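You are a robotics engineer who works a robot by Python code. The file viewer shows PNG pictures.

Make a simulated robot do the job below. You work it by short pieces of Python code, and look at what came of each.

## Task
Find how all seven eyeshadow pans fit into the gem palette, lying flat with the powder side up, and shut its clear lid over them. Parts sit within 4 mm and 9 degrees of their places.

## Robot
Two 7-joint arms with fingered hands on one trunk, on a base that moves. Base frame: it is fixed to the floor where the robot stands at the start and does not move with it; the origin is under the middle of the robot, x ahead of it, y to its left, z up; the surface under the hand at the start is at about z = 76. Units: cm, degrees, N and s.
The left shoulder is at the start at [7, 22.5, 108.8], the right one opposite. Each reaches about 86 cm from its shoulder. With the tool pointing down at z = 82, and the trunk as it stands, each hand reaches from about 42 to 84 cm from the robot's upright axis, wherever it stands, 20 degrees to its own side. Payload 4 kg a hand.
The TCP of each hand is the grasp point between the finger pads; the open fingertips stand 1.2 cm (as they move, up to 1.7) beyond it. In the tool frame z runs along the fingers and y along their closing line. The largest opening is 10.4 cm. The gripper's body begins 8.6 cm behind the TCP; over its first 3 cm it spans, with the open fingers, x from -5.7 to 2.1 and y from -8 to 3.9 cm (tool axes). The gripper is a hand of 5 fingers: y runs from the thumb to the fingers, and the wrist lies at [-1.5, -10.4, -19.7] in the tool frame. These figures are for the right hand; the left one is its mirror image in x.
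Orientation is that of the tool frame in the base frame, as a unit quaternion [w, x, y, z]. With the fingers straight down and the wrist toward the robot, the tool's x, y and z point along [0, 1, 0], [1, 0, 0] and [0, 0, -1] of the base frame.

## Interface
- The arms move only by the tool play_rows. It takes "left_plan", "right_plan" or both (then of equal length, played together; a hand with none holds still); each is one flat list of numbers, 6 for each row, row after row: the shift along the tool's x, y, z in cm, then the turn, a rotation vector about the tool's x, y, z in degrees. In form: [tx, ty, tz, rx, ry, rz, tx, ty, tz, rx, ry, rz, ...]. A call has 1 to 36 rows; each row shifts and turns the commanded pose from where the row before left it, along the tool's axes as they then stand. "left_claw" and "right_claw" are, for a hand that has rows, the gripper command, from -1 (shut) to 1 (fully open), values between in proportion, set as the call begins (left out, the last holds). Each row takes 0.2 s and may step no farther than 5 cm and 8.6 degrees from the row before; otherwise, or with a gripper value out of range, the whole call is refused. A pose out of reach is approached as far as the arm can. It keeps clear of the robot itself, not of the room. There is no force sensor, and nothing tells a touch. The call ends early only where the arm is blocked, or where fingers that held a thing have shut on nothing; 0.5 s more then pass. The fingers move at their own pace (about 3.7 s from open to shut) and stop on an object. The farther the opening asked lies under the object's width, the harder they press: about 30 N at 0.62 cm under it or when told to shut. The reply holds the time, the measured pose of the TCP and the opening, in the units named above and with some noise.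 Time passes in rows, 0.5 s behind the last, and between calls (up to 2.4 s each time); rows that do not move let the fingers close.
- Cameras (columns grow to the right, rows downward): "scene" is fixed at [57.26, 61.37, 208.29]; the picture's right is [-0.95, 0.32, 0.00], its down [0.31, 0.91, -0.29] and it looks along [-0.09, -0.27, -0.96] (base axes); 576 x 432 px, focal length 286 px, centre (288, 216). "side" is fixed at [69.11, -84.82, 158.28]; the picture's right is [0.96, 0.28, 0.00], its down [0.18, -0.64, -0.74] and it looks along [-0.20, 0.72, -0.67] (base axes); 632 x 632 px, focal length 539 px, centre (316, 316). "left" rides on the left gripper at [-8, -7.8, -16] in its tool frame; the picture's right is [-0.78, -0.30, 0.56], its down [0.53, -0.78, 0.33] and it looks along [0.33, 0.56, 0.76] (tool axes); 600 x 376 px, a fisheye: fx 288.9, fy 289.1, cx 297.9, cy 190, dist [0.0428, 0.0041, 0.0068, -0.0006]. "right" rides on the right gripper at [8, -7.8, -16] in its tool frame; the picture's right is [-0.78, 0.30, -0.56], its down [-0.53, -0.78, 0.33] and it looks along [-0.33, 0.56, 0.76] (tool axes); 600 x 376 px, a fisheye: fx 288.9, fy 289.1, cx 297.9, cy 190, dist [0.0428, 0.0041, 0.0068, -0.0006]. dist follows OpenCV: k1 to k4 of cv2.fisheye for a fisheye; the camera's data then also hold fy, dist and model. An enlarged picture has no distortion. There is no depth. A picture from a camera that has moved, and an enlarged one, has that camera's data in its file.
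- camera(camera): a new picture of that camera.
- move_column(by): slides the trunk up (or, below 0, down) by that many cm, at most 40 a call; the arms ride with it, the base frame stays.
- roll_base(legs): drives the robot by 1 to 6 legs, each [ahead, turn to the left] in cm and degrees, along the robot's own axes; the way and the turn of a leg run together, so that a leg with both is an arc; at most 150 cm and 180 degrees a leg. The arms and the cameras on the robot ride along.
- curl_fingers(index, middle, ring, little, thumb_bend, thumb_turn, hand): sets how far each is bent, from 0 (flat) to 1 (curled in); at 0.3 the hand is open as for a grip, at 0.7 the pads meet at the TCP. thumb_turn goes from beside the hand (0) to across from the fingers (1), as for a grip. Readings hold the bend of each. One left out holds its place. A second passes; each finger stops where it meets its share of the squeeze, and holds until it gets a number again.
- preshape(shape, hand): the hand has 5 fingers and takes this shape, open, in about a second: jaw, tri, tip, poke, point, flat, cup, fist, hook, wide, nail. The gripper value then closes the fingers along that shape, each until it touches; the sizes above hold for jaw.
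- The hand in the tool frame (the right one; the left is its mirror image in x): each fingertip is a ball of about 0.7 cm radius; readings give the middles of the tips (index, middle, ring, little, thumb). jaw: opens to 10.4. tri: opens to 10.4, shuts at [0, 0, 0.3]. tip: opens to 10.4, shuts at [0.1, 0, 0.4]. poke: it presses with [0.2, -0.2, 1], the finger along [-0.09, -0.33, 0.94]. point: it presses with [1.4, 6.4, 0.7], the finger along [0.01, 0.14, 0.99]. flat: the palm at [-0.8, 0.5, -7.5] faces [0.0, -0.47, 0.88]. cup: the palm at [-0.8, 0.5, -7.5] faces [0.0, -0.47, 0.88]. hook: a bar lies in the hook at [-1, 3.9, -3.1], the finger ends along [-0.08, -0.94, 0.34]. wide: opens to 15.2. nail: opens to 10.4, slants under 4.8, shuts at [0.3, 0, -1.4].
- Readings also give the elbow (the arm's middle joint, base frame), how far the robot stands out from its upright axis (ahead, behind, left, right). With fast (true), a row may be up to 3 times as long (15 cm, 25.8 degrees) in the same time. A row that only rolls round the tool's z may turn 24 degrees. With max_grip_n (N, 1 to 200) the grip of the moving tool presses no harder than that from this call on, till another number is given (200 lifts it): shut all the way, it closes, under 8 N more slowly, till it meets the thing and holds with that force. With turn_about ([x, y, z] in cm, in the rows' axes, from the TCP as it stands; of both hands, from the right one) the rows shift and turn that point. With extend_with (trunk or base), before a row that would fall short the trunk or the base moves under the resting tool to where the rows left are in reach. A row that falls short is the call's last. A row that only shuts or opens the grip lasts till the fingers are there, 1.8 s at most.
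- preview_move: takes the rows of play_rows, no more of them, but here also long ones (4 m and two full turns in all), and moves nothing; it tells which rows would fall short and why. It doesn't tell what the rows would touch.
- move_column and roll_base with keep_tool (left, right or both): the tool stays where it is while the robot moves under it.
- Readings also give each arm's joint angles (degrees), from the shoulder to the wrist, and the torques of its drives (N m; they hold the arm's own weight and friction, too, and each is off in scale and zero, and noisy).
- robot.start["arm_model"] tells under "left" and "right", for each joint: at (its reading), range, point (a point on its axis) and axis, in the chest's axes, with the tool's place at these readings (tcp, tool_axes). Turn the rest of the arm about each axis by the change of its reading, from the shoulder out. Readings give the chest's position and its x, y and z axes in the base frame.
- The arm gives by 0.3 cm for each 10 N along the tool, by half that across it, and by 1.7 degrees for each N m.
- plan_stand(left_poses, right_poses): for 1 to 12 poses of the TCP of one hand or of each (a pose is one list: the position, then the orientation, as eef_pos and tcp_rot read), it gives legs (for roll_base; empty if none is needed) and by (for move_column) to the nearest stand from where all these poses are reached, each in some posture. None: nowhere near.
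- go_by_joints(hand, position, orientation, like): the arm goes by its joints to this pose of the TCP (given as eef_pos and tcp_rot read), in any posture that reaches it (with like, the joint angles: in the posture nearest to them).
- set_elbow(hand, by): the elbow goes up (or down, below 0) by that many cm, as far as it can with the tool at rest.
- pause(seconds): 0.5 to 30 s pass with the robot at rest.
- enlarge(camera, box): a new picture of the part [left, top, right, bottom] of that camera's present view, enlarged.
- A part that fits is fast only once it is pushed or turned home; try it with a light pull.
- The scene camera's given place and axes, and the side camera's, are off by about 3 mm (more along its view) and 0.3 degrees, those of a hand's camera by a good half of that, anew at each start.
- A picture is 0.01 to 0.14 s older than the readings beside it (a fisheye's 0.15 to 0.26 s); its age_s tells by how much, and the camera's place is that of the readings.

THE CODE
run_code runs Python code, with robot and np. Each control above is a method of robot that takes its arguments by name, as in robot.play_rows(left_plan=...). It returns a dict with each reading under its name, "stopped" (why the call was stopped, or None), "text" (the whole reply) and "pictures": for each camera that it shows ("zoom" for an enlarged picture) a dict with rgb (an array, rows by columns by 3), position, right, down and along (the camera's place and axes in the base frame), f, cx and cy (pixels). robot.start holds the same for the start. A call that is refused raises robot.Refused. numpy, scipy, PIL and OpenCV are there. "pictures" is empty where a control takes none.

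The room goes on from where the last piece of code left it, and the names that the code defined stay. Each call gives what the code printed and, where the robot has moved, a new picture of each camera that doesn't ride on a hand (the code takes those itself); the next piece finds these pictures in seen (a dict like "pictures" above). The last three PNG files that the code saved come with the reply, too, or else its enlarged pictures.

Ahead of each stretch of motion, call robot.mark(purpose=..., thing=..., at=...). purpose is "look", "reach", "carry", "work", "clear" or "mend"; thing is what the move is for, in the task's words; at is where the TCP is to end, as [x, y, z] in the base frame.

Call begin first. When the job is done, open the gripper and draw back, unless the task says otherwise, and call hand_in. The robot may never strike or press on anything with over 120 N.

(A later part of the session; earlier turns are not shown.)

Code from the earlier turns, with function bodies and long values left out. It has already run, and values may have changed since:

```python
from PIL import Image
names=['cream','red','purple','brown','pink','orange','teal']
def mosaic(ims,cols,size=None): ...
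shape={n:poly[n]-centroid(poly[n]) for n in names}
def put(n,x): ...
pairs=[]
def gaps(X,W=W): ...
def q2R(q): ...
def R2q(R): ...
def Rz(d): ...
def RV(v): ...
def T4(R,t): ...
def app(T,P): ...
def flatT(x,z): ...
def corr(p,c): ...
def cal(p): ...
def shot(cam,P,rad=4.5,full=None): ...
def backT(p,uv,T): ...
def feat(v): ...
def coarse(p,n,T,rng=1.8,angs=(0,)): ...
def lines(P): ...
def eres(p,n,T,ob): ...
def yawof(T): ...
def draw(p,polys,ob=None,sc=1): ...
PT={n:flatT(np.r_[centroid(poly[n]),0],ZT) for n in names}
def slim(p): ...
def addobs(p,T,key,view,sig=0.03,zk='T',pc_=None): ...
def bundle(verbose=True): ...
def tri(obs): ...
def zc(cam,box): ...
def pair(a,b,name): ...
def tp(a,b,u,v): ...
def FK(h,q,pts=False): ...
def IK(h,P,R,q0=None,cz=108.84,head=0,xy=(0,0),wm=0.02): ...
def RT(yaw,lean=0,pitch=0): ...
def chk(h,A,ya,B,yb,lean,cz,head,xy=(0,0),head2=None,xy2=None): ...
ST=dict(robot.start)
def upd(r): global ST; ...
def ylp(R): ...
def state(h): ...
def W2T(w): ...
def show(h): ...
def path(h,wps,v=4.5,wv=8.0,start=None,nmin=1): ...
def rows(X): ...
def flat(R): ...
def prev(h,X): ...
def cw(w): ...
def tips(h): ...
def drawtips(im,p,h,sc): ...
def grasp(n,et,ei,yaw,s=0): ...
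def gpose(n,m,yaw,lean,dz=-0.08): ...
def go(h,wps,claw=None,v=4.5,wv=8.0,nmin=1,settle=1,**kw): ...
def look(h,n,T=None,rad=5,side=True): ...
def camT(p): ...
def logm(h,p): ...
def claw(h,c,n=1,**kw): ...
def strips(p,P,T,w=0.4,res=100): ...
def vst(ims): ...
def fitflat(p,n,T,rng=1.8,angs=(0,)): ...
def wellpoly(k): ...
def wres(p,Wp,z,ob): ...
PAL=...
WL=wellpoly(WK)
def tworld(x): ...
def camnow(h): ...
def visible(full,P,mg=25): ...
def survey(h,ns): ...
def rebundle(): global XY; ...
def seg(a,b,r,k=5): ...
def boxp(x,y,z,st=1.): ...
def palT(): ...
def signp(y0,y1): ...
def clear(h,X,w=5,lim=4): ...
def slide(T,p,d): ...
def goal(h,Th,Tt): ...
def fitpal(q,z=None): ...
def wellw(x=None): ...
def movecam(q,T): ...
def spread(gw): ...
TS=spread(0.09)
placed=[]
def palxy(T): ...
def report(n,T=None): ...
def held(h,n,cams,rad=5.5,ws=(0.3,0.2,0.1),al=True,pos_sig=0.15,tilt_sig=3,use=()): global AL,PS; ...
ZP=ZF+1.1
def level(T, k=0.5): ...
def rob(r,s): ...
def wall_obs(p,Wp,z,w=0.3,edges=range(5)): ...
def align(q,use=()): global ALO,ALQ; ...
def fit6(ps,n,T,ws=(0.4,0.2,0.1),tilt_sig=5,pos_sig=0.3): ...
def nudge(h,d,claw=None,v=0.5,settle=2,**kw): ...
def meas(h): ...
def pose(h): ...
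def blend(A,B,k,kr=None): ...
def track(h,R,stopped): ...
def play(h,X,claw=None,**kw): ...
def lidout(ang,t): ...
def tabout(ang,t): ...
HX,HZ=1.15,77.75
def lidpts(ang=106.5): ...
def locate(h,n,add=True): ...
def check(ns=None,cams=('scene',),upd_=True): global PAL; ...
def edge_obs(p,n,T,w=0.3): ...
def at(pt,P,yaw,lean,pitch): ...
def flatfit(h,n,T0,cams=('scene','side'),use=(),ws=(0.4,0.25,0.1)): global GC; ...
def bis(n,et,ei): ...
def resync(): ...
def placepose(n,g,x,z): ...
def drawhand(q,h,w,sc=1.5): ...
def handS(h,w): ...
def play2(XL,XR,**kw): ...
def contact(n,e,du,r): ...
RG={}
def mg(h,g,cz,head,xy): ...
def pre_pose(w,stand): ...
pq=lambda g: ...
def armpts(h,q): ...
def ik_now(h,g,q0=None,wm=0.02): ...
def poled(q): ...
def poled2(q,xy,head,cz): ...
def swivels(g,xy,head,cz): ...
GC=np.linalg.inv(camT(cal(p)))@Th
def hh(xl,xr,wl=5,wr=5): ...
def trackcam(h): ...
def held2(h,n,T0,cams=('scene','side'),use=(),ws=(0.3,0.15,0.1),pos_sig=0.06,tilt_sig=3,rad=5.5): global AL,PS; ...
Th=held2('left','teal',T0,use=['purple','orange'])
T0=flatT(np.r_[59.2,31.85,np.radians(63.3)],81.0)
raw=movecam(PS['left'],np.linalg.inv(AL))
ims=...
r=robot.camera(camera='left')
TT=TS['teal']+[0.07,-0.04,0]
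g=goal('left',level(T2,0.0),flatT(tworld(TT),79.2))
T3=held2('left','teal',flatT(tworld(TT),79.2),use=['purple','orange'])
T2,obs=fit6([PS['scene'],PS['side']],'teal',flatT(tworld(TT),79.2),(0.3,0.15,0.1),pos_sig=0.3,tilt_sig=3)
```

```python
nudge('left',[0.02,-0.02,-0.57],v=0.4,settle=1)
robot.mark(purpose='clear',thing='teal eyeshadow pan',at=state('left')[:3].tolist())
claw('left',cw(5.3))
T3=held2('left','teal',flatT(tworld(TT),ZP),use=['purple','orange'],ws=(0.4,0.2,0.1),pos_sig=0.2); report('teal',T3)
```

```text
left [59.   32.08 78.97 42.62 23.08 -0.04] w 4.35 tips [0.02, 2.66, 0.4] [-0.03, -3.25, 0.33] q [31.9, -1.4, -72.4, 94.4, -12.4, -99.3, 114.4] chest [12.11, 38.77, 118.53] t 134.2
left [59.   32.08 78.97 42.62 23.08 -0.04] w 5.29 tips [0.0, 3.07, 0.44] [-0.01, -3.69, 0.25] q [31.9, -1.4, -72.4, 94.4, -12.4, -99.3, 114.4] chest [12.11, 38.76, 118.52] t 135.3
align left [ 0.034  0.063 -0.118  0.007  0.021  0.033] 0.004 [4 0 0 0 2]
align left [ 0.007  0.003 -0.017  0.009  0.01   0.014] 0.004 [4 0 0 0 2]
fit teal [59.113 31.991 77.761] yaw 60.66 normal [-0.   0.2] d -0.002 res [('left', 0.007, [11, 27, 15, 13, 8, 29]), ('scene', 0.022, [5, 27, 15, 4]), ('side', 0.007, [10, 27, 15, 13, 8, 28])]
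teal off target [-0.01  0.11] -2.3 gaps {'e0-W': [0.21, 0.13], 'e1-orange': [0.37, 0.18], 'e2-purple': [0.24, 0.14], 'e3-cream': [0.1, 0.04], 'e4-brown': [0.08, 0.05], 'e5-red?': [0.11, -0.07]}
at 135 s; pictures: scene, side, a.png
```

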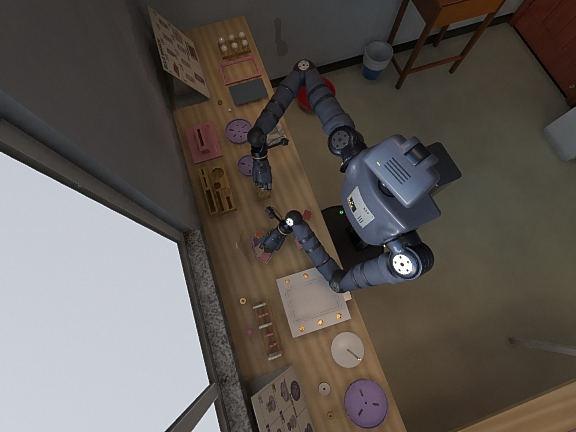

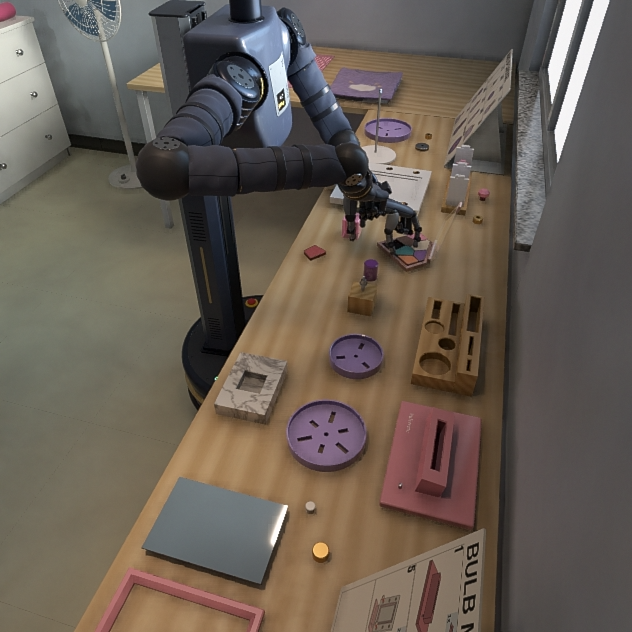

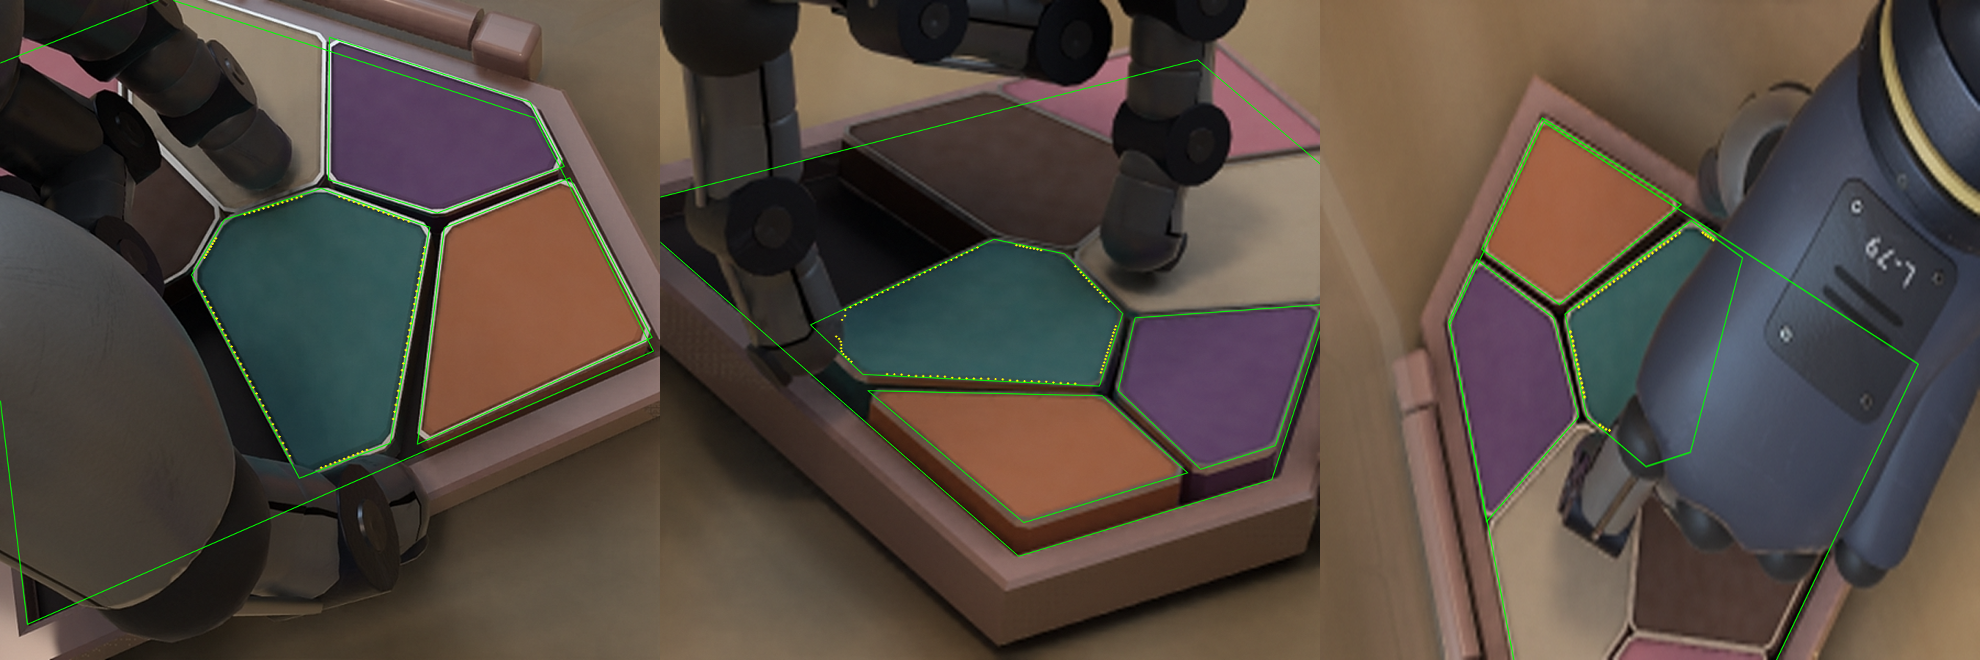

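```python
placed.append('teal'); PT['teal']=flatT(np.r_[T3[:2,3],np.radians(yawof(T3))],ZP)
from scipy.optimize import minimize
def bestred(Xt=None):
    X={k:(palxy(PT[k]) if k in placed else TS[k]) for k in names}
    if Xt is not None: X['teal']=Xt
    def gg(x):
        X['red']=x; return np.concatenate([g-(0.04 if p[2]=='W' else 0.08) for p,g in zip(pairs,gaps(X,WL)) if p[0]=='red'])
    r=minimize(lambda v:-v[3],np.r_[TS['red'],0],constraints=[{'type':'ineq','fun':lambda v:gg(v[:3])-v[3]}],method='SLSQP'); print(r.x[:2]-TS['red'][:2],np.degrees(r.x[2]-TS['red'][2]),gg(r.x[:3]).round(2)); return r.x[:3]
bestred(); bestred(TS['teal']+[0.12,-0.1,0])
print(app(PT['teal'],shape['teal']).round(2)); print(app(flatT(tworld(TS['red']),ZP),shape['red']).round(2)); print(wellw().round(2))
print(app(pose('left'),np.array(ST['left_fingertips'])).round(2))
```

```text
[-0.07592173  0.00279518] -0.01131114944374834 [ 0.31  0.3  -0.   -0.01 -0.01 -0.01 -0.01  0.17]
[0.13995094 0.00279518] -0.011311180032122323 [0.19 0.18 0.14 0.14 0.14 0.14 0.14 0.14]
[[56.33 31.07 77.76]
 [57.42 29.88 77.76]
 [61.26 30.64 77.76]
 [61.32 32.85 77.76]
 [60.11 34.35 77.76]
 [58.89 34.45 77.76]]
[[58.64 34.42 77.76]
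 [55.44 36.92 77.76]
 [52.58 34.57 77.76]
 [56.23 30.94 77.76]]
[[52.46 34.58 77.13]
 [60.65 26.43 77.13]
 [64.34 29.69 77.13]
 [64.74 38.32 77.13]
 [61.38 41.92 77.13]]
[[61.38 34.04 78.57]
 [56.68 34.13 83.91]
 [55.41 35.4  84.09]
 [54.43 36.22 83.93]
 [56.36 29.5  78.74]]
at 135 s; pictures: none, as the robot has not moved
```

```python
nrm=np.array([-0.797,0.604]); cp=np.array([57.38,32.46]); tip=np.array(ST['left_fingertips'][0]); s=state('left')
P1=np.r_[cp+nrm*1.15,77.85]
w1=at(tip,P1,46,23,0); w0=at(tip,P1+[0.1,0.2,1.3],46,23,0)
X=path('left',[s+[-0.3,0,0.7,0,0,0],w0,w1],v=1.6); clear('left',X,5.3,4); print(np.array([app(W2T(x),tip) for x in X]).round(2)); r=prev('left',X)
```

```text
clearance {'lid': (3.5, 0, [-0.0, 3.0, 0.0]), 'bottle': (2.4, 6, [4.0, -1.0, -11.0])}
[[61.38 34.04 78.57]
 [61.19 34.04 79.17]
 [59.96 33.95 79.26]
 [58.36 33.75 79.24]
 [56.78 33.45 79.18]
 [56.48 33.21 78.37]
 [56.46 33.15 77.85]]
every row is in reach
left fingertips at the last pose, as now bent (base frame): [[56.4, 33.2, 78.0], [51.7, 33.0, 83.4], [50.4, 34.2, 83.5], [49.3, 34.9, 83.4], [51.7, 28.4, 78.1]]
at 135 s; pictures: scene, side
```

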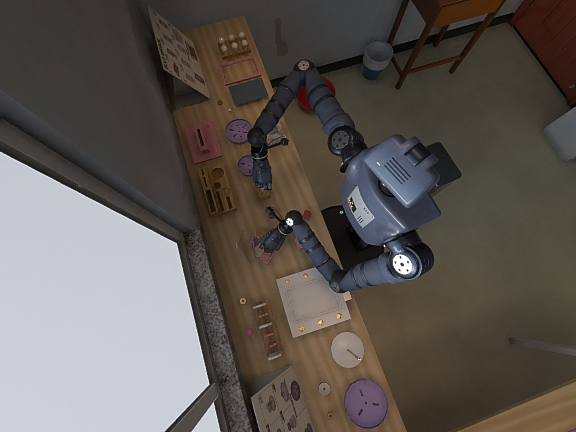

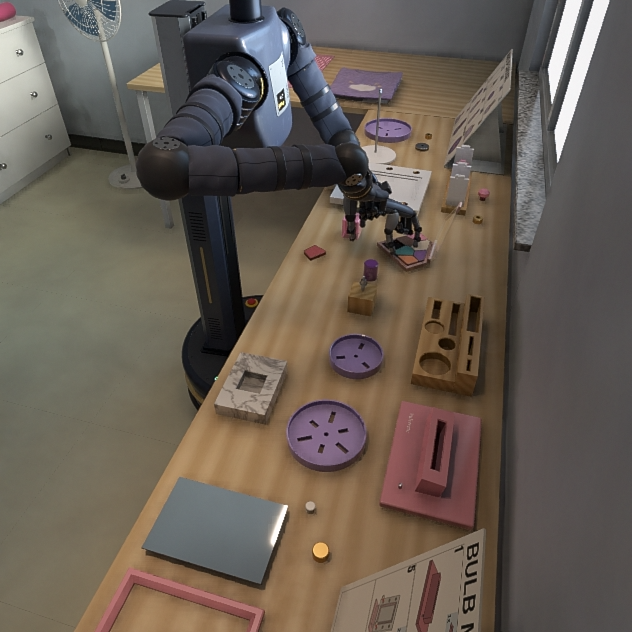

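```python
w2=at(tip,np.r_[cp+nrm*0.72,77.85],46,23,0)
robot.mark(purpose='work',thing='teal eyeshadow pan',at=w2[:3].tolist())
X=path('left',[s+[-0.3,0,0.7,0,0,0],w0,w1],v=1.4); X2=path('left',[w2],v=0.3,start=w1)
play('left',np.vstack([X,X2[1:],X2[-1:]]))
T3=held2('left','teal',PT['teal'],use=['purple','orange','cream'],ws=(0.3,0.15,0.1),pos_sig=0.1); report('teal',T3)
Image.fromarray(mosaic([drawtips(draw(PS[c],[app(T3,shape['teal'])],None,1.5),PS[c],'left',1.5) for c in PS],3,(660,660))).save('a.png')
```

```text
left [54.56 30.82 78.29 46.   23.01  0.01] w 5.33 tips [0.01, 3.35, 0.42] [-0.03, -3.54, 0.34] q [38.4, -1.8, -86.2, 96.2, -4.3, -107.1, 131.0] chest [12.13, 38.77, 118.52] t 137.8
align left [ 0.068  0.123 -0.163 -0.035  0.022  0.048] 0.007 [15  0  0  0  1]
align left [ 0.012  0.005 -0.019 -0.009 -0.005  0.013] 0.007 [15  0  0  0  1]
fit teal [59.118 31.988 77.762] yaw 60.6 normal [0.  0.1] d 0.001 res [('left', 0.005, [11, 27, 15, 13, 8, 29]), ('scene', 0.012, [11, 27, 15, 13, 8, 29]), ('side', 0.007, [11, 27, 15, 13, 8, 29])]
teal off target [-0.01  0.11] -2.4 gaps {'e0-W': [0.21, 0.14], 'e1-orange': [0.36, 0.17], 'e2-purple': [0.23, 0.13], 'e3-cream': [0.1, 0.04], 'e4-brown': [0.08, 0.05], 'e5-red?': [0.12, -0.06]}
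at 138 s; pictures: scene, side, a.png
```

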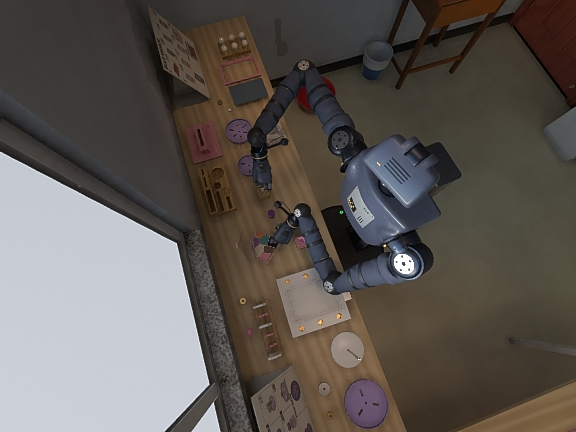

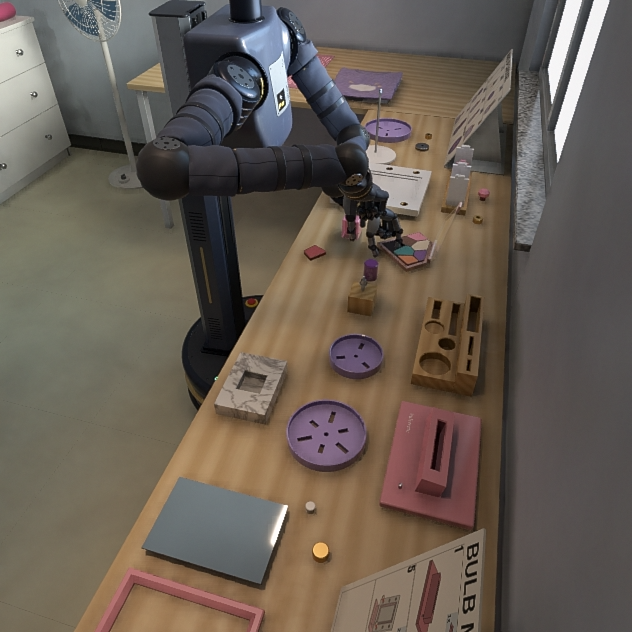

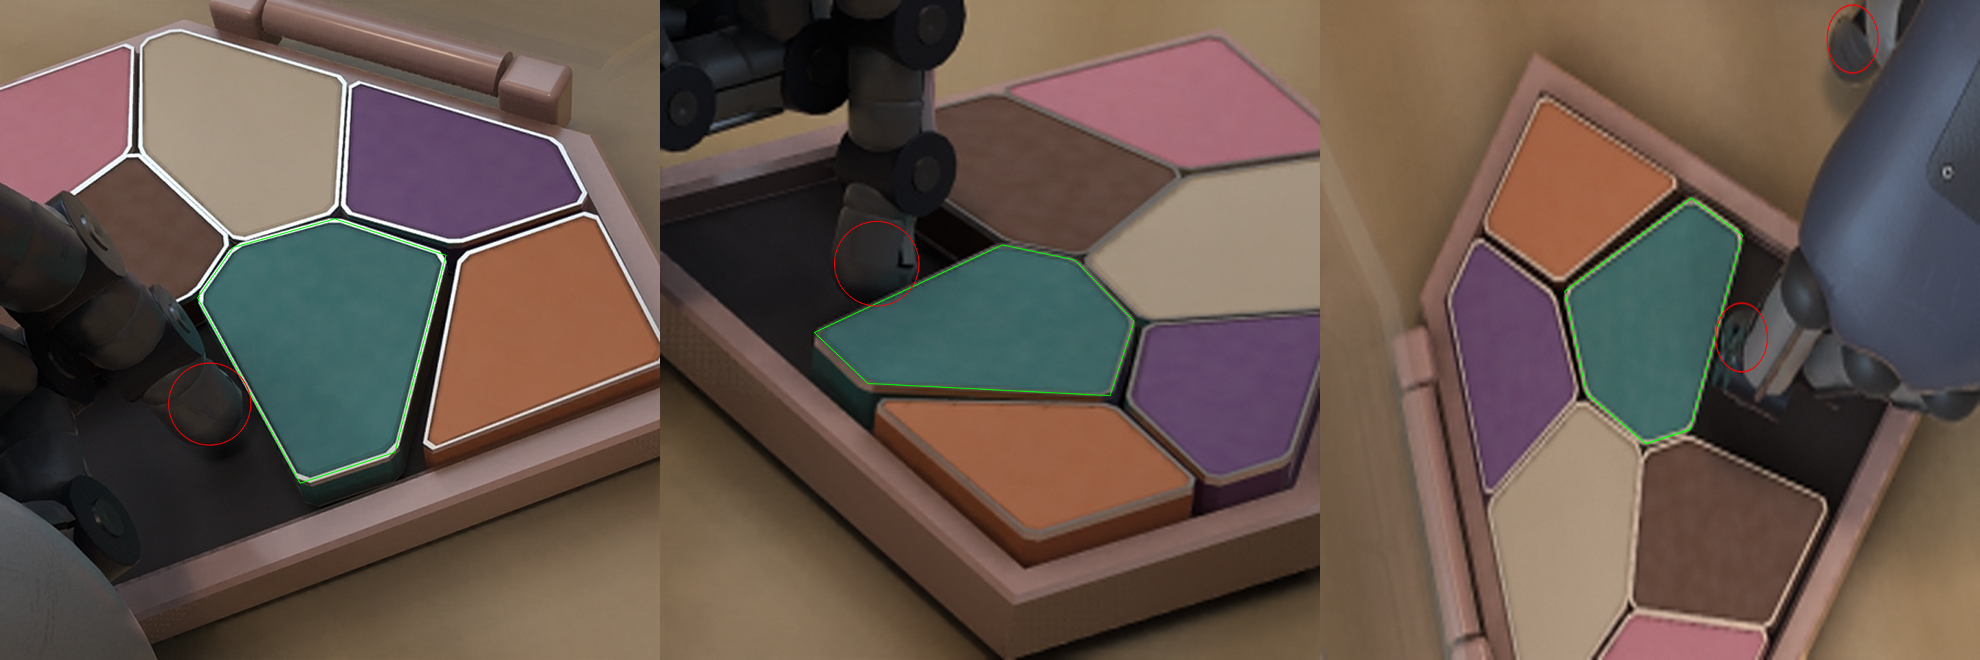

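```python
nudge('left',[0.27,-0.24,-0.08],v=0.2,settle=2)
T3=held2('left','teal',flatT(tworld(TT),ZP),use=['purple','orange','cream'],ws=(0.3,0.15,0.1),pos_sig=0.1); report('teal',T3)
PT['teal']=flatT(np.r_[T3[:2,3],np.radians(yawof(T3))],ZP); bestred()
Image.fromarray(mosaic([drawtips(draw(PS[c],[app(T3,shape['teal'])],None,1.5),PS[c],'left',1.5) for c in PS],3,(660,660))).save('a.png')
```

```text
left [54.83 30.58 78.21 46.   23.01  0.01] w 5.35 tips [0.01, 3.35, 0.42] [-0.03, -3.54, 0.34] q [38.5, -2.4, -86.0, 95.3, -4.2, -106.6, 130.8] chest [12.14, 38.76, 118.52] t 139.1
align left [-0.005  0.173 -0.14  -0.003  0.046  0.069] 0.006 [10  0  0  0  1]
align left [ 0.008  0.004 -0.011  0.022  0.023  0.024] 0.006 [11  0  0  0  1]
fit teal [59.298 31.796 77.761] yaw 62.67 normal [-0.   0.2] d 0.0 res [('left', 0.007, [11, 27, 15, 13, 8, 29]), ('scene', 0.017, [11, 27, 15, 13, 8, 29]), ('side', 0.008, [11, 27, 15, 13, 8, 29])]
teal off target [ 0.18 -0.07] -0.3 gaps {'e0-W': [0.15, 0.14], 'e1-orange': [0.06, 0.01], 'e2-purple': [0.01, -0.02], 'e3-cream': [0.06, 0.07], 'e4-brown': [0.23, 0.25], 'e5-red?': [0.31, 0.28]}
[0.15768061 0.00279518] -0.01131118389855726 [0.18 0.17 0.15 0.15 0.15 0.15 0.15 0.17]
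at 139 s; pictures: scene, side, a.png
```

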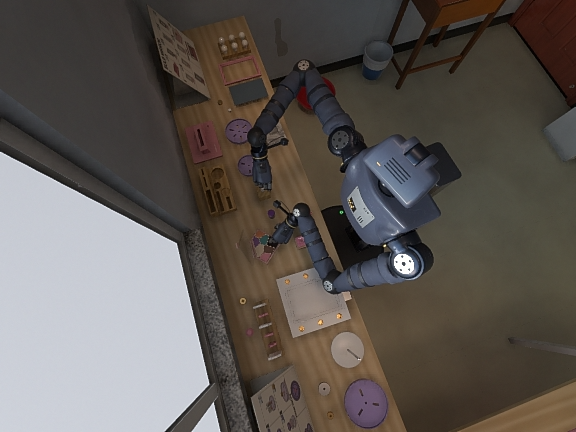

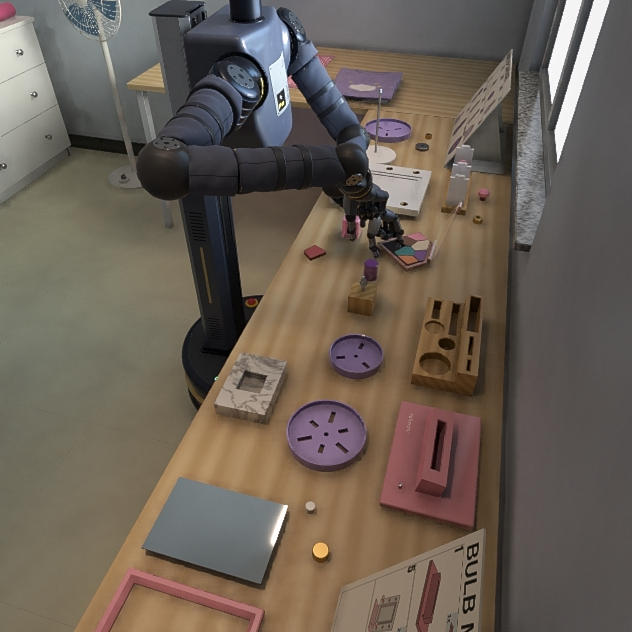

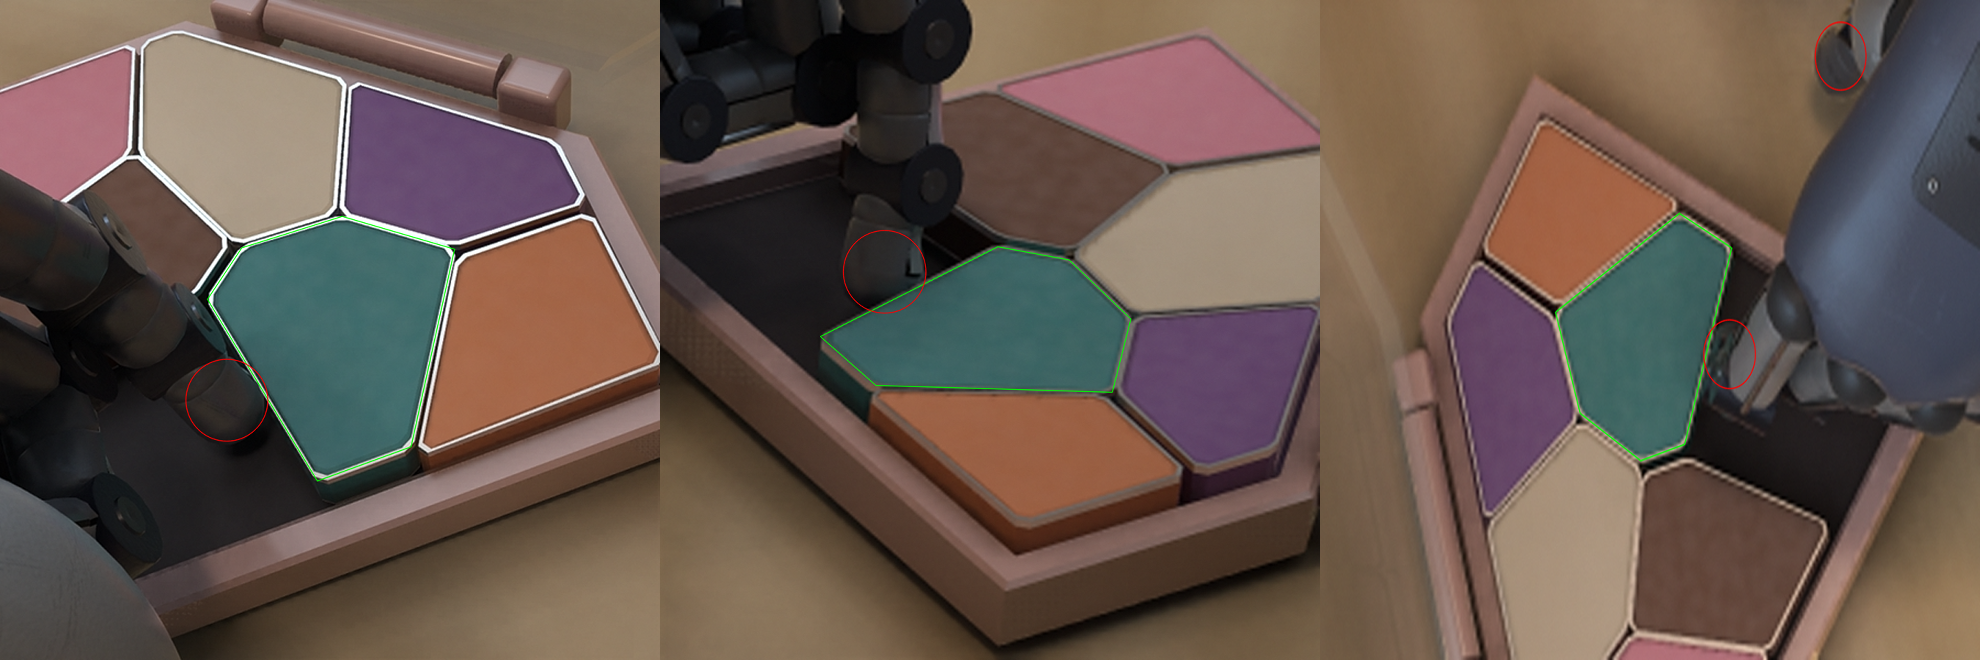

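```python
print({k:v for k,v in ST.items() if 'elbow' in k}); print(armpts('left',np.array(ST['left_joint angles'])).round(1))
s=state('left')
for park in ([50,57,92,5,23,0],[52,56,96,0,23,0],[48,58,88,0,23,0],[54,55,100,0,25,0]):
    X=path('left',[s+[-0.4,0.3,1.5,0,0,0],s+[-0.8,3,8,-6,0,0],park],v=4.3); clear('left',X,5.3,6)
    for wm in (0.02,0.002):
        q=np.array(ST['left_joint angles']); md=[]
        for x in X:
            q,e,m=ik_now('left',x,q,wm=wm); md.append((float(poled(q)[0]),round(m)))
        print(park,wm,md[-7:],poled(q))
```

```text
{'left_elbow': [38.13, 60.23, 92.85], 'right_elbow': [24.81, -16.24, 119.29]}
[[ 17.8  54.8 118.5]
 [ 17.2  61.7 118.5]
 [ 23.4  61.8 110.8]
 [ 38.   60.1  92.9]
 [ 39.8  50.1  92.8]
 [ 40.9  29.3  95.9]
 [ 44.5  30.5  91.9]]
clearance {'cyl': (4.1, 0, [-0.0, -4.0, -2.0]), 'bottle': (2.8, 0, [4.0, -1.0, -11.0])}
[50, 57, 92, 5, 23, 0] 0.02 [(20.9, 3), (16.8, 6), (14.0, 6), (14.6, 2), (12.2, 0), (13.9, 0), (15.5, 0)] (np.float64(15.5), array([ 24.,  92., 108.]), array([ 39.,  65., 110.]))
[50, 57, 92, 5, 23, 0] 0.002 [(20.7, 2), (16.6, 6), (13.7, 6), (14.5, 2), (12.1, 0), (14.6, 0), (16.3, 0)] (np.float64(16.3), array([ 25.,  93., 111.]), array([ 39.,  65., 110.]))
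clearance {'cyl': (4.1, 0, [-0.0, -4.0, -2.0]), 'bottle': (2.8, 0, [4.0, -1.0, -11.0])}
[52, 56, 96, 0, 23, 0] 0.02 [(21.8, 1), (18.3, 3), (14.6, 7), (12.2, 3), (12.7, 1), (13.9, 2), (14.0, 3)] (np.float64(14.0), array([25., 83., 94.]), array([ 42.,  65., 114.]))
[52, 56, 96, 0, 23, 0] 0.002 [(21.5, 1), (18.0, 3), (14.4, 7), (12.2, 3), (12.8, 1), (14.0, 2), (14.2, 3)] (np.float64(14.2), array([25., 82., 94.]), array([ 42.,  65., 114.]))
clearance {'cyl': (4.1, 0, [-0.0, -4.0, -2.0]), 'bottle': (2.8, 0, [4.0, -1.0, -11.0])}
[48, 58, 88, 0, 23, 0] 0.02 [(18.8, 6), (14.4, 12), (12.6, 7), (15.0, 3), (16.4, 1), (16.6, 1), (16.5, 2)] (np.float64(16.5), array([16., 88., 99.]), array([ 38.,  67., 106.]))
[48, 58, 88, 0, 23, 0] 0.002 [(18.6, 6), (14.1, 12), (12.2, 7), (14.4, 3), (16.2, 1), (16.5, 1), (16.4, 2)] (np.float64(16.4), array([16., 89., 99.]), array([ 38.,  67., 106.]))
clearance {'cyl': (4.1, 0, [-0.0, -4.0, -2.0]), 'bottle': (2.8, 0, [4.0, -1.0, -11.0])}
[54, 55, 100, 0, 25, 0] 0.02 [(22.5, 1), (19.5, 2), (16.5, 4), (14.4, 4), (13.2, 3), (13.2, 5), (13.0, 6)] (np.float64(13.0), array([30., 79., 93.]), array([ 44.,  65., 117.]))
[54, 55, 100, 0, 25, 0] 0.002 [(22.2, 1), (19.2, 2), (16.4, 4), (14.2, 4), (13.5, 3), (13.5, 5), (13.5, 6)] (np.float64(13.5), array([30., 78., 93.]), array([ 44.,  65., 117.]))
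at 139 s; pictures: none, as the robot has not moved
```

```python
ims=[]
for c,P,rad in [('side',[68,34,85],11),('scene',[68,34,85],11),('left',[68,34,85],11),('right',[64,34,83],13)]:
    q=cal(shot(c,P,rad)); im=q['rgb'].astype(float); im=np.clip((im-im.mean())*1.8+120,0,255).astype(np.uint8); ims.append(im)
Image.fromarray(mosaic(ims,2,(950,950))).save('a.png')
```

```text
at 139 s; pictures: a.png
```

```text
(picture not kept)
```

```python
def lidP(ang,r,t,y=0):
    a=np.radians(ang); return app(palT(),[HX-r*np.cos(a)+t*np.sin(a),y,HZ+r*np.sin(a)+t*np.cos(a)])
thb=np.array([0,-1.85,0.3])
LP={}
for yaw,lean in [(-3,0),(15,0),(-3,-15),(10,-20)]:
    q=ik_now('right',RG[(2,0)][1])[0]; out=[]; XX=[]
    for a in (106,90,70,50,30,15,3):
        x=at(thb,lidP(a,14.7,-0.8),yaw,lean,np.interp(a,[0,20,106],[-35,-35,5])); q,e,m=ik_now('right',x,q); out.append((round(m),round(e,1))); XX.append(x)
    print(yaw,lean,out,q.round(0),armpts('right',q)[[3,5]].round(0)); clear('right',np.array(XX)[3:],2.2,8); LP[yaw,lean]=np.array(XX)
s=state('left')
for park in ([56,52,88,25,23,0],[56,55,88,15,23,0],[54,58,88,10,23,0],[58,50,90,30,23,0]):
    X=path('left',[s+[-0.4,0.3,1.5,0,0,0],s+[0,4,6.5,-3,0,0],park],v=4.3); clear('left',X,5.3,6)
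    q=np.array(ST['left_joint angles']); md=[]
    for x in X:
        q,e,m=ik_now('left',x,q); md.append((float(poled(q)[0]),round(m)))
    print(park,md[-7:],poled(q)); print('   hh',[hh(park,x)[0] for x in list(RG[(2,0)])+list(LP[-3,-15])])
```

```text
-3 0 [(22, np.float64(0.0)), (18, np.float64(0.0)), (12, np.float64(0.0)), (9, np.float64(0.0)), (10, np.float64(0.0)), (13, np.float64(0.0)), (18, np.float64(0.0))] [ 24.  30. -90. 119. -48. -97.  93.] [[34.  3. 91.]
 [32. 34. 89.]]
clearance {'bottle': (-0.9, 3, [0.0, -3.0, -7.0]), 'cyl': (7.2, 3, [-4.0, 1.0, -5.0]), 'frame': (7.7, 3, [8.0, -8.0, -17.0])}
15 0 [(30, np.float64(0.0)), (29, np.float64(0.0)), (16, np.float64(0.0)), (8, np.float64(0.0)), (9, np.float64(0.0)), (15, np.float64(0.0)), (21, np.float64(0.0))] [ 19.  41. -84. 123. -50. -72.  89.] [[31. -2. 94.]
 [33. 28. 89.]]
clearance {'bottle': (0.6, 3, [0.0, -3.0, -7.0]), 'cyl': (6.6, 3, [-4.0, -1.0, -5.0])}
-3 -15 [(40, np.float64(0.0)), (26, np.float64(0.0)), (14, np.float64(0.0)), (8, np.float64(0.0)), (11, np.float64(0.0)), (18, np.float64(0.0)), (23, np.float64(0.0))] [ 25.  35. -92. 121. -49. -91. 111.] [[34.  1. 93.]
 [32. 31. 88.]]
clearance {'bottle': (0.4, 3, [0.0, -3.0, -7.0]), 'cyl': (5.5, 3, [-4.0, 2.0, -4.0])}
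10 -20 [(43, np.float64(0.0)), (29, np.float64(0.0)), (15, np.float64(0.0)), (7, np.float64(0.0)), (10, np.float64(0.0)), (16, np.float64(0.0)), (22, np.float64(0.0))] [ 15.  44. -80. 122. -53. -66. 113.] [[30. -4. 94.]
 [34. 26. 88.]]
clearance {'bottle': (2.0, 3, [0.0, -3.0, -7.0]), 'cyl': (4.8, 3, [-4.0, 2.0, -9.0])}
clearance {'cyl': (4.1, 0, [-0.0, -4.0, -2.0]), 'bottle': (2.8, 0, [4.0, -1.0, -11.0])}
[56, 52, 88, 25, 23, 0] [(26.8, 4), (24.1, 3), (20.4, 5), (17.0, 10), (15.0, 13), (14.9, 11), (15.4, 11)] (np.float64(15.4), array([27., 79., 92.]), array([ 43.,  56., 106.]))
   hh [np.float64(21.2), np.float64(12.0), np.float64(14.3), np.float64(9.2), np.float64(4.4), np.float64(5.5), np.float64(11.1), np.float64(13.6), np.float64(15.2)]
clearance {'cyl': (4.1, 0, [-0.0, -4.0, -2.0]), 'bottle': (2.8, 0, [4.0, -1.0, -11.0]), 'plates': (5.6, 9, [-0.0, 4.0, -1.0])}
[56, 55, 88, 15, 23, 0] [(24.0, 3), (20.1, 6), (16.4, 11), (14.0, 14), (13.9, 11), (14.5, 11), (14.5, 11)] (np.float64(14.5), array([24., 83., 94.]), array([ 44.,  61., 106.]))
   hh [np.float64(25.0), np.float64(15.4), np.float64(17.4), np.float64(12.8), np.float64(8.8), np.float64(8.9), np.float64(13.1), np.float64(16.9), np.float64(17.7)]
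clearance {'cyl': (4.1, 0, [-0.0, -4.0, -2.0]), 'bottle': (2.8, 0, [4.0, -1.0, -11.0])}
[54, 58, 88, 10, 23, 0] [(20.8, 5), (17.1, 10), (14.7, 13), (14.7, 9), (15.4, 8), (15.2, 9), (14.9, 9)] (np.float64(14.9), array([20., 84., 95.]), array([ 42.,  65., 106.]))
   hh [np.float64(26.8), np.float64(19.2), np.float64(21.5), np.float64(17.0), np.float64(12.8), np.float64(11.9), np.float64(14.7), np.float64(18.0), np.float64(18.7)]
clearance {'cyl': (4.1, 0, [-0.0, -4.0, -2.0]), 'bottle': (2.8, 0, [4.0, -1.0, -11.0])}
[58, 50, 90, 30, 23, 0] [(26.3, 4), (24.3, 3), (21.4, 3), (18.4, 6), (15.7, 10), (14.5, 14), (14.3, 14)] (np.float64(14.3), array([31., 76., 92.]), array([ 44.,  53., 108.]))
   hh [np.float64(20.1), np.float64(9.6), np.float64(10.6), np.float64(5.2), np.float64(1.7), np.float64(6.1), np.float64(10.2), np.float64(13.2), np.float64(13.8)]
at 139 s; pictures: none, as the robot has not moved
```

```python
park=[54,58,88,10,23,0]
X=path('left',[s+[-0.45,0.35,1.5,0,0,0],s+[0,4,6.5,-3,0,0],park],v=4.0); clear('left',X,5.3,6); print(X[:4].round(2)); r=prev('left',X)
if 'every row is in reach' in r['text']:
    robot.mark(purpose='clear',thing='teal eyeshadow pan',at=park[:3])
    play('left',X)
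    check(); print(ST['left_elbow'])
    T,ob,st=fitflat(cal(shot('scene',PT['red'][:3,3],4)),'red',PT['red'],0); print('red',T[:3,3]-PT['red'][:3,3],yawof(T)-yawof(PT['red']),st)
    TR=bestred()
    gr=RG[(2,0)][0]
    XR=path('right',[[42,18,90,112,0,0],gr+[0.4,-1,6,-4,0,0],gr+[0,0,2.4,0,0,0]],v=4.0); clear('right',XR,5.4,6); prev('right',XR)
```

```text
clearance {'cyl': (4.1, 0, [-0.0, -4.0, -2.0]), 'bottle': (2.8, 0, [4.0, -1.0, -11.0])}
[[54.83 30.58 78.21 46.   23.01  0.01]
 [54.39 30.91 79.65 46.   23.01  0.01]
 [54.58 32.26 82.42 45.16 23.01  0.01]
 [54.83 35.1  84.91 42.5  23.01  0.01]]
every row is in reach
left fingertips at the last pose, as now bent (base frame): [[57.2, 58.5, 87.7], [53.0, 60.6, 92.2], [52.4, 62.3, 92.3], [52.1, 63.5, 92.4], [50.5, 57.3, 87.8]]
left [53.93 58.08 87.99  9.96 23.02  0.07] w 5.35 tips [0.01, 3.35, 0.42] [-0.03, -3.54, 0.34] q [46.9, 65.5, -72.4, 135.0, 27.9, -58.5, 91.6] chest [12.14, 38.79, 118.56] t 141.6
pal scene [64.651 34.241] -1.76 [12  0  8  0 30] 63
scene cream [0.002 0.019] 0.1 (0.03, 0.015, [28, 2, 9, 21, 13, 22], 107)
scene purple [ 0.011 -0.002] 0.1 (0.052, 0.004, [15, 17, 10, 29, 22], 93)
scene pink [-0.008  0.006] -0.1 (0.042, 0.004, [26, 20, 27, 30], 103)
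scene orange [ 0.001 -0.   ] 0.0 (0.05, 0.003, [22, 17, 27, 29], 95)
scene brown [-0.019  0.004] -0.0 (0.043, 0.005, [21, 28, 8, 22, 26], 105)
scene teal [0.009 0.004] 0.1 (0.051, 0.005, [11, 27, 15, 13, 8, 29], 103)
[26.53, 91.77, 108.41]
red [ 0.00126791 -0.0063973   0.        ] 0.11830054003663983 (0.051, 0.007, [28, 25, 35, 29], 117)
[0.16216031 0.00279518] -0.01131118487545827 [0.16 0.16 0.16 0.15 0.15 0.15 0.15 0.17]
clearance {'bottle': (5.3, 11, [-4.0, 2.0, -4.0])}
every row is in reach
right fingertips at the last pose, as now bent (base frame): [[33.9, 28.3, 79.3], [36.8, 27.2, 84.4], [38.1, 28.3, 85.3], [38.8, 29.2, 85.9], [38.4, 25.1, 79.4]]
at 142 s; pictures: scene, side, c.png
```

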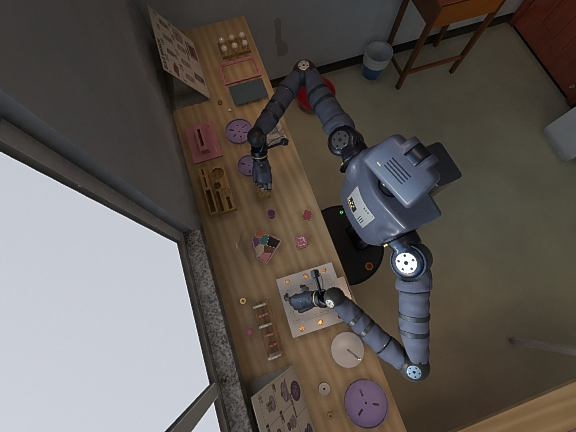

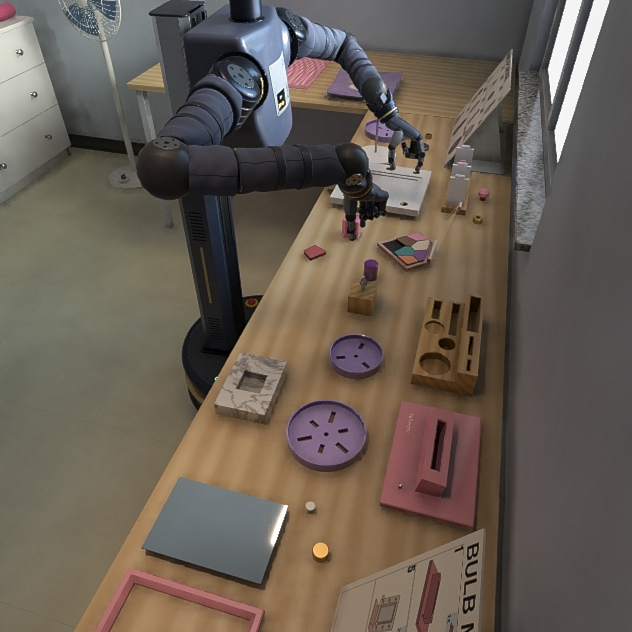

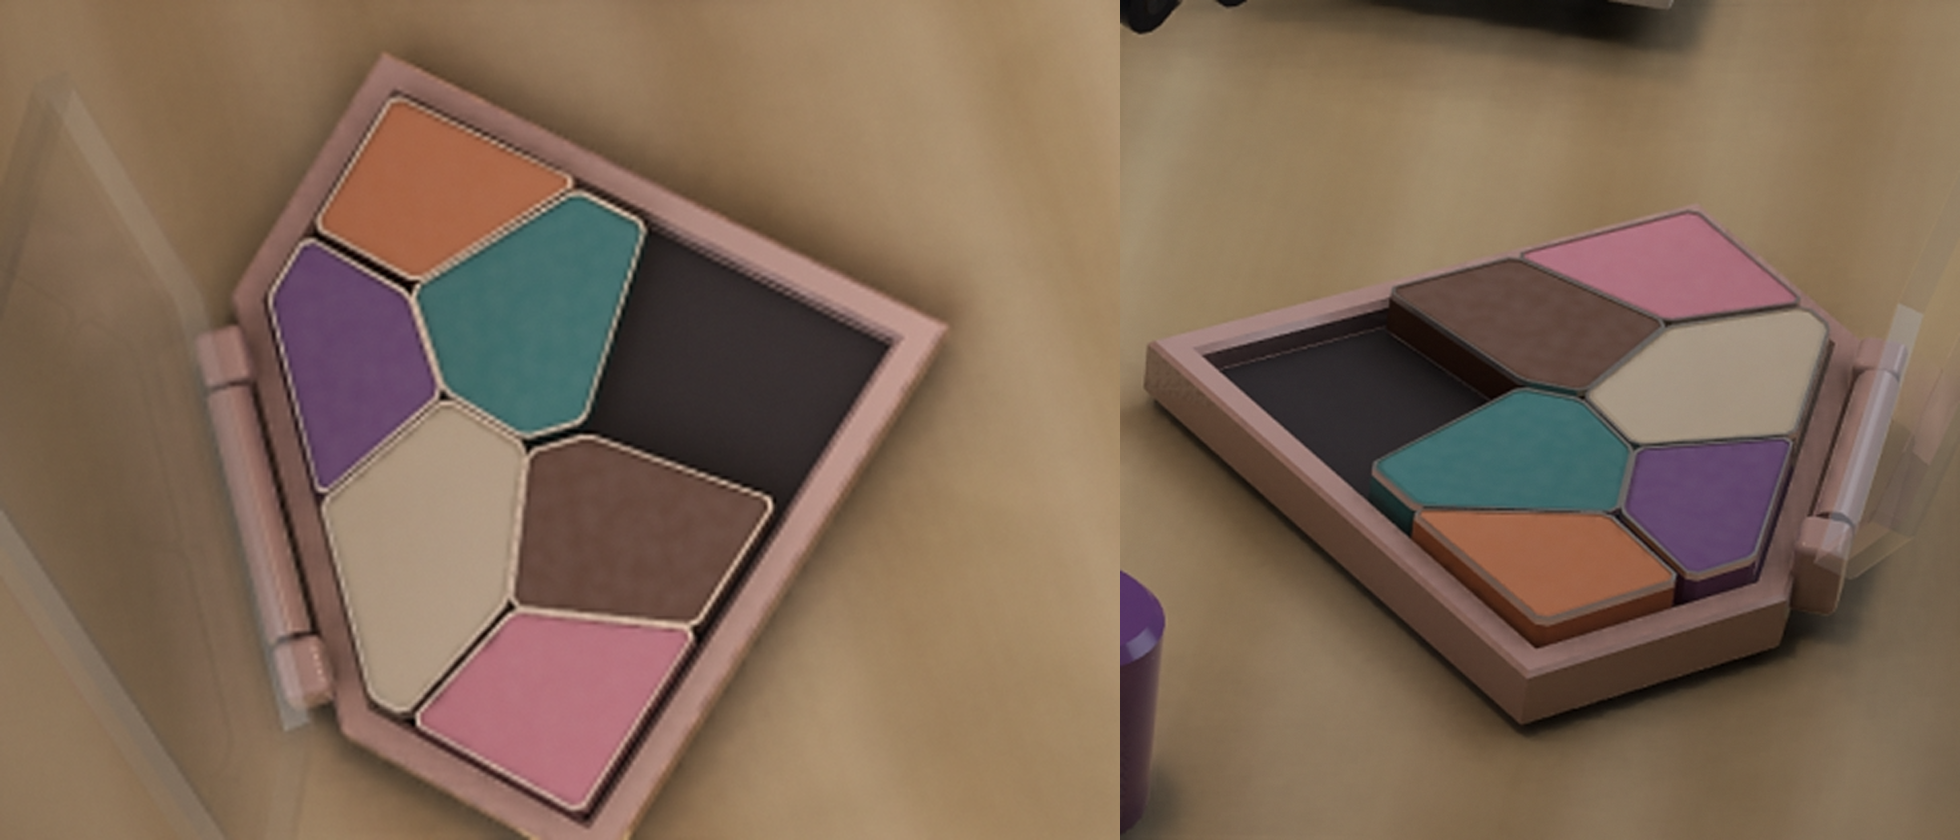

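```python
robot.mark(purpose='reach',thing='red eyeshadow pan',at=gr[:3].tolist())
play('right',np.vstack([XR,XR[-1:]]),claw=cw(5.4))
p,s=look('right','red',PT['red'],5.5)
locate('right','red',False)
```

```text
right [ 36.09  26.74  79.64 144.45   0.02   0.05] w 5.2 tips [0.01, 3.46, 0.4] [0.06, -3.54, 0.29] q [42.2, 55.2, -78.5, 128.7, 87.0, -71.9, -74.6] chest [12.14, 38.8, 118.54] t 144.4
right red [-0.238  0.197] 0.23 (0.021, 0.007, [28, 25, 25, 29], 110)
at 144 s; pictures: scene, side, a.png
```

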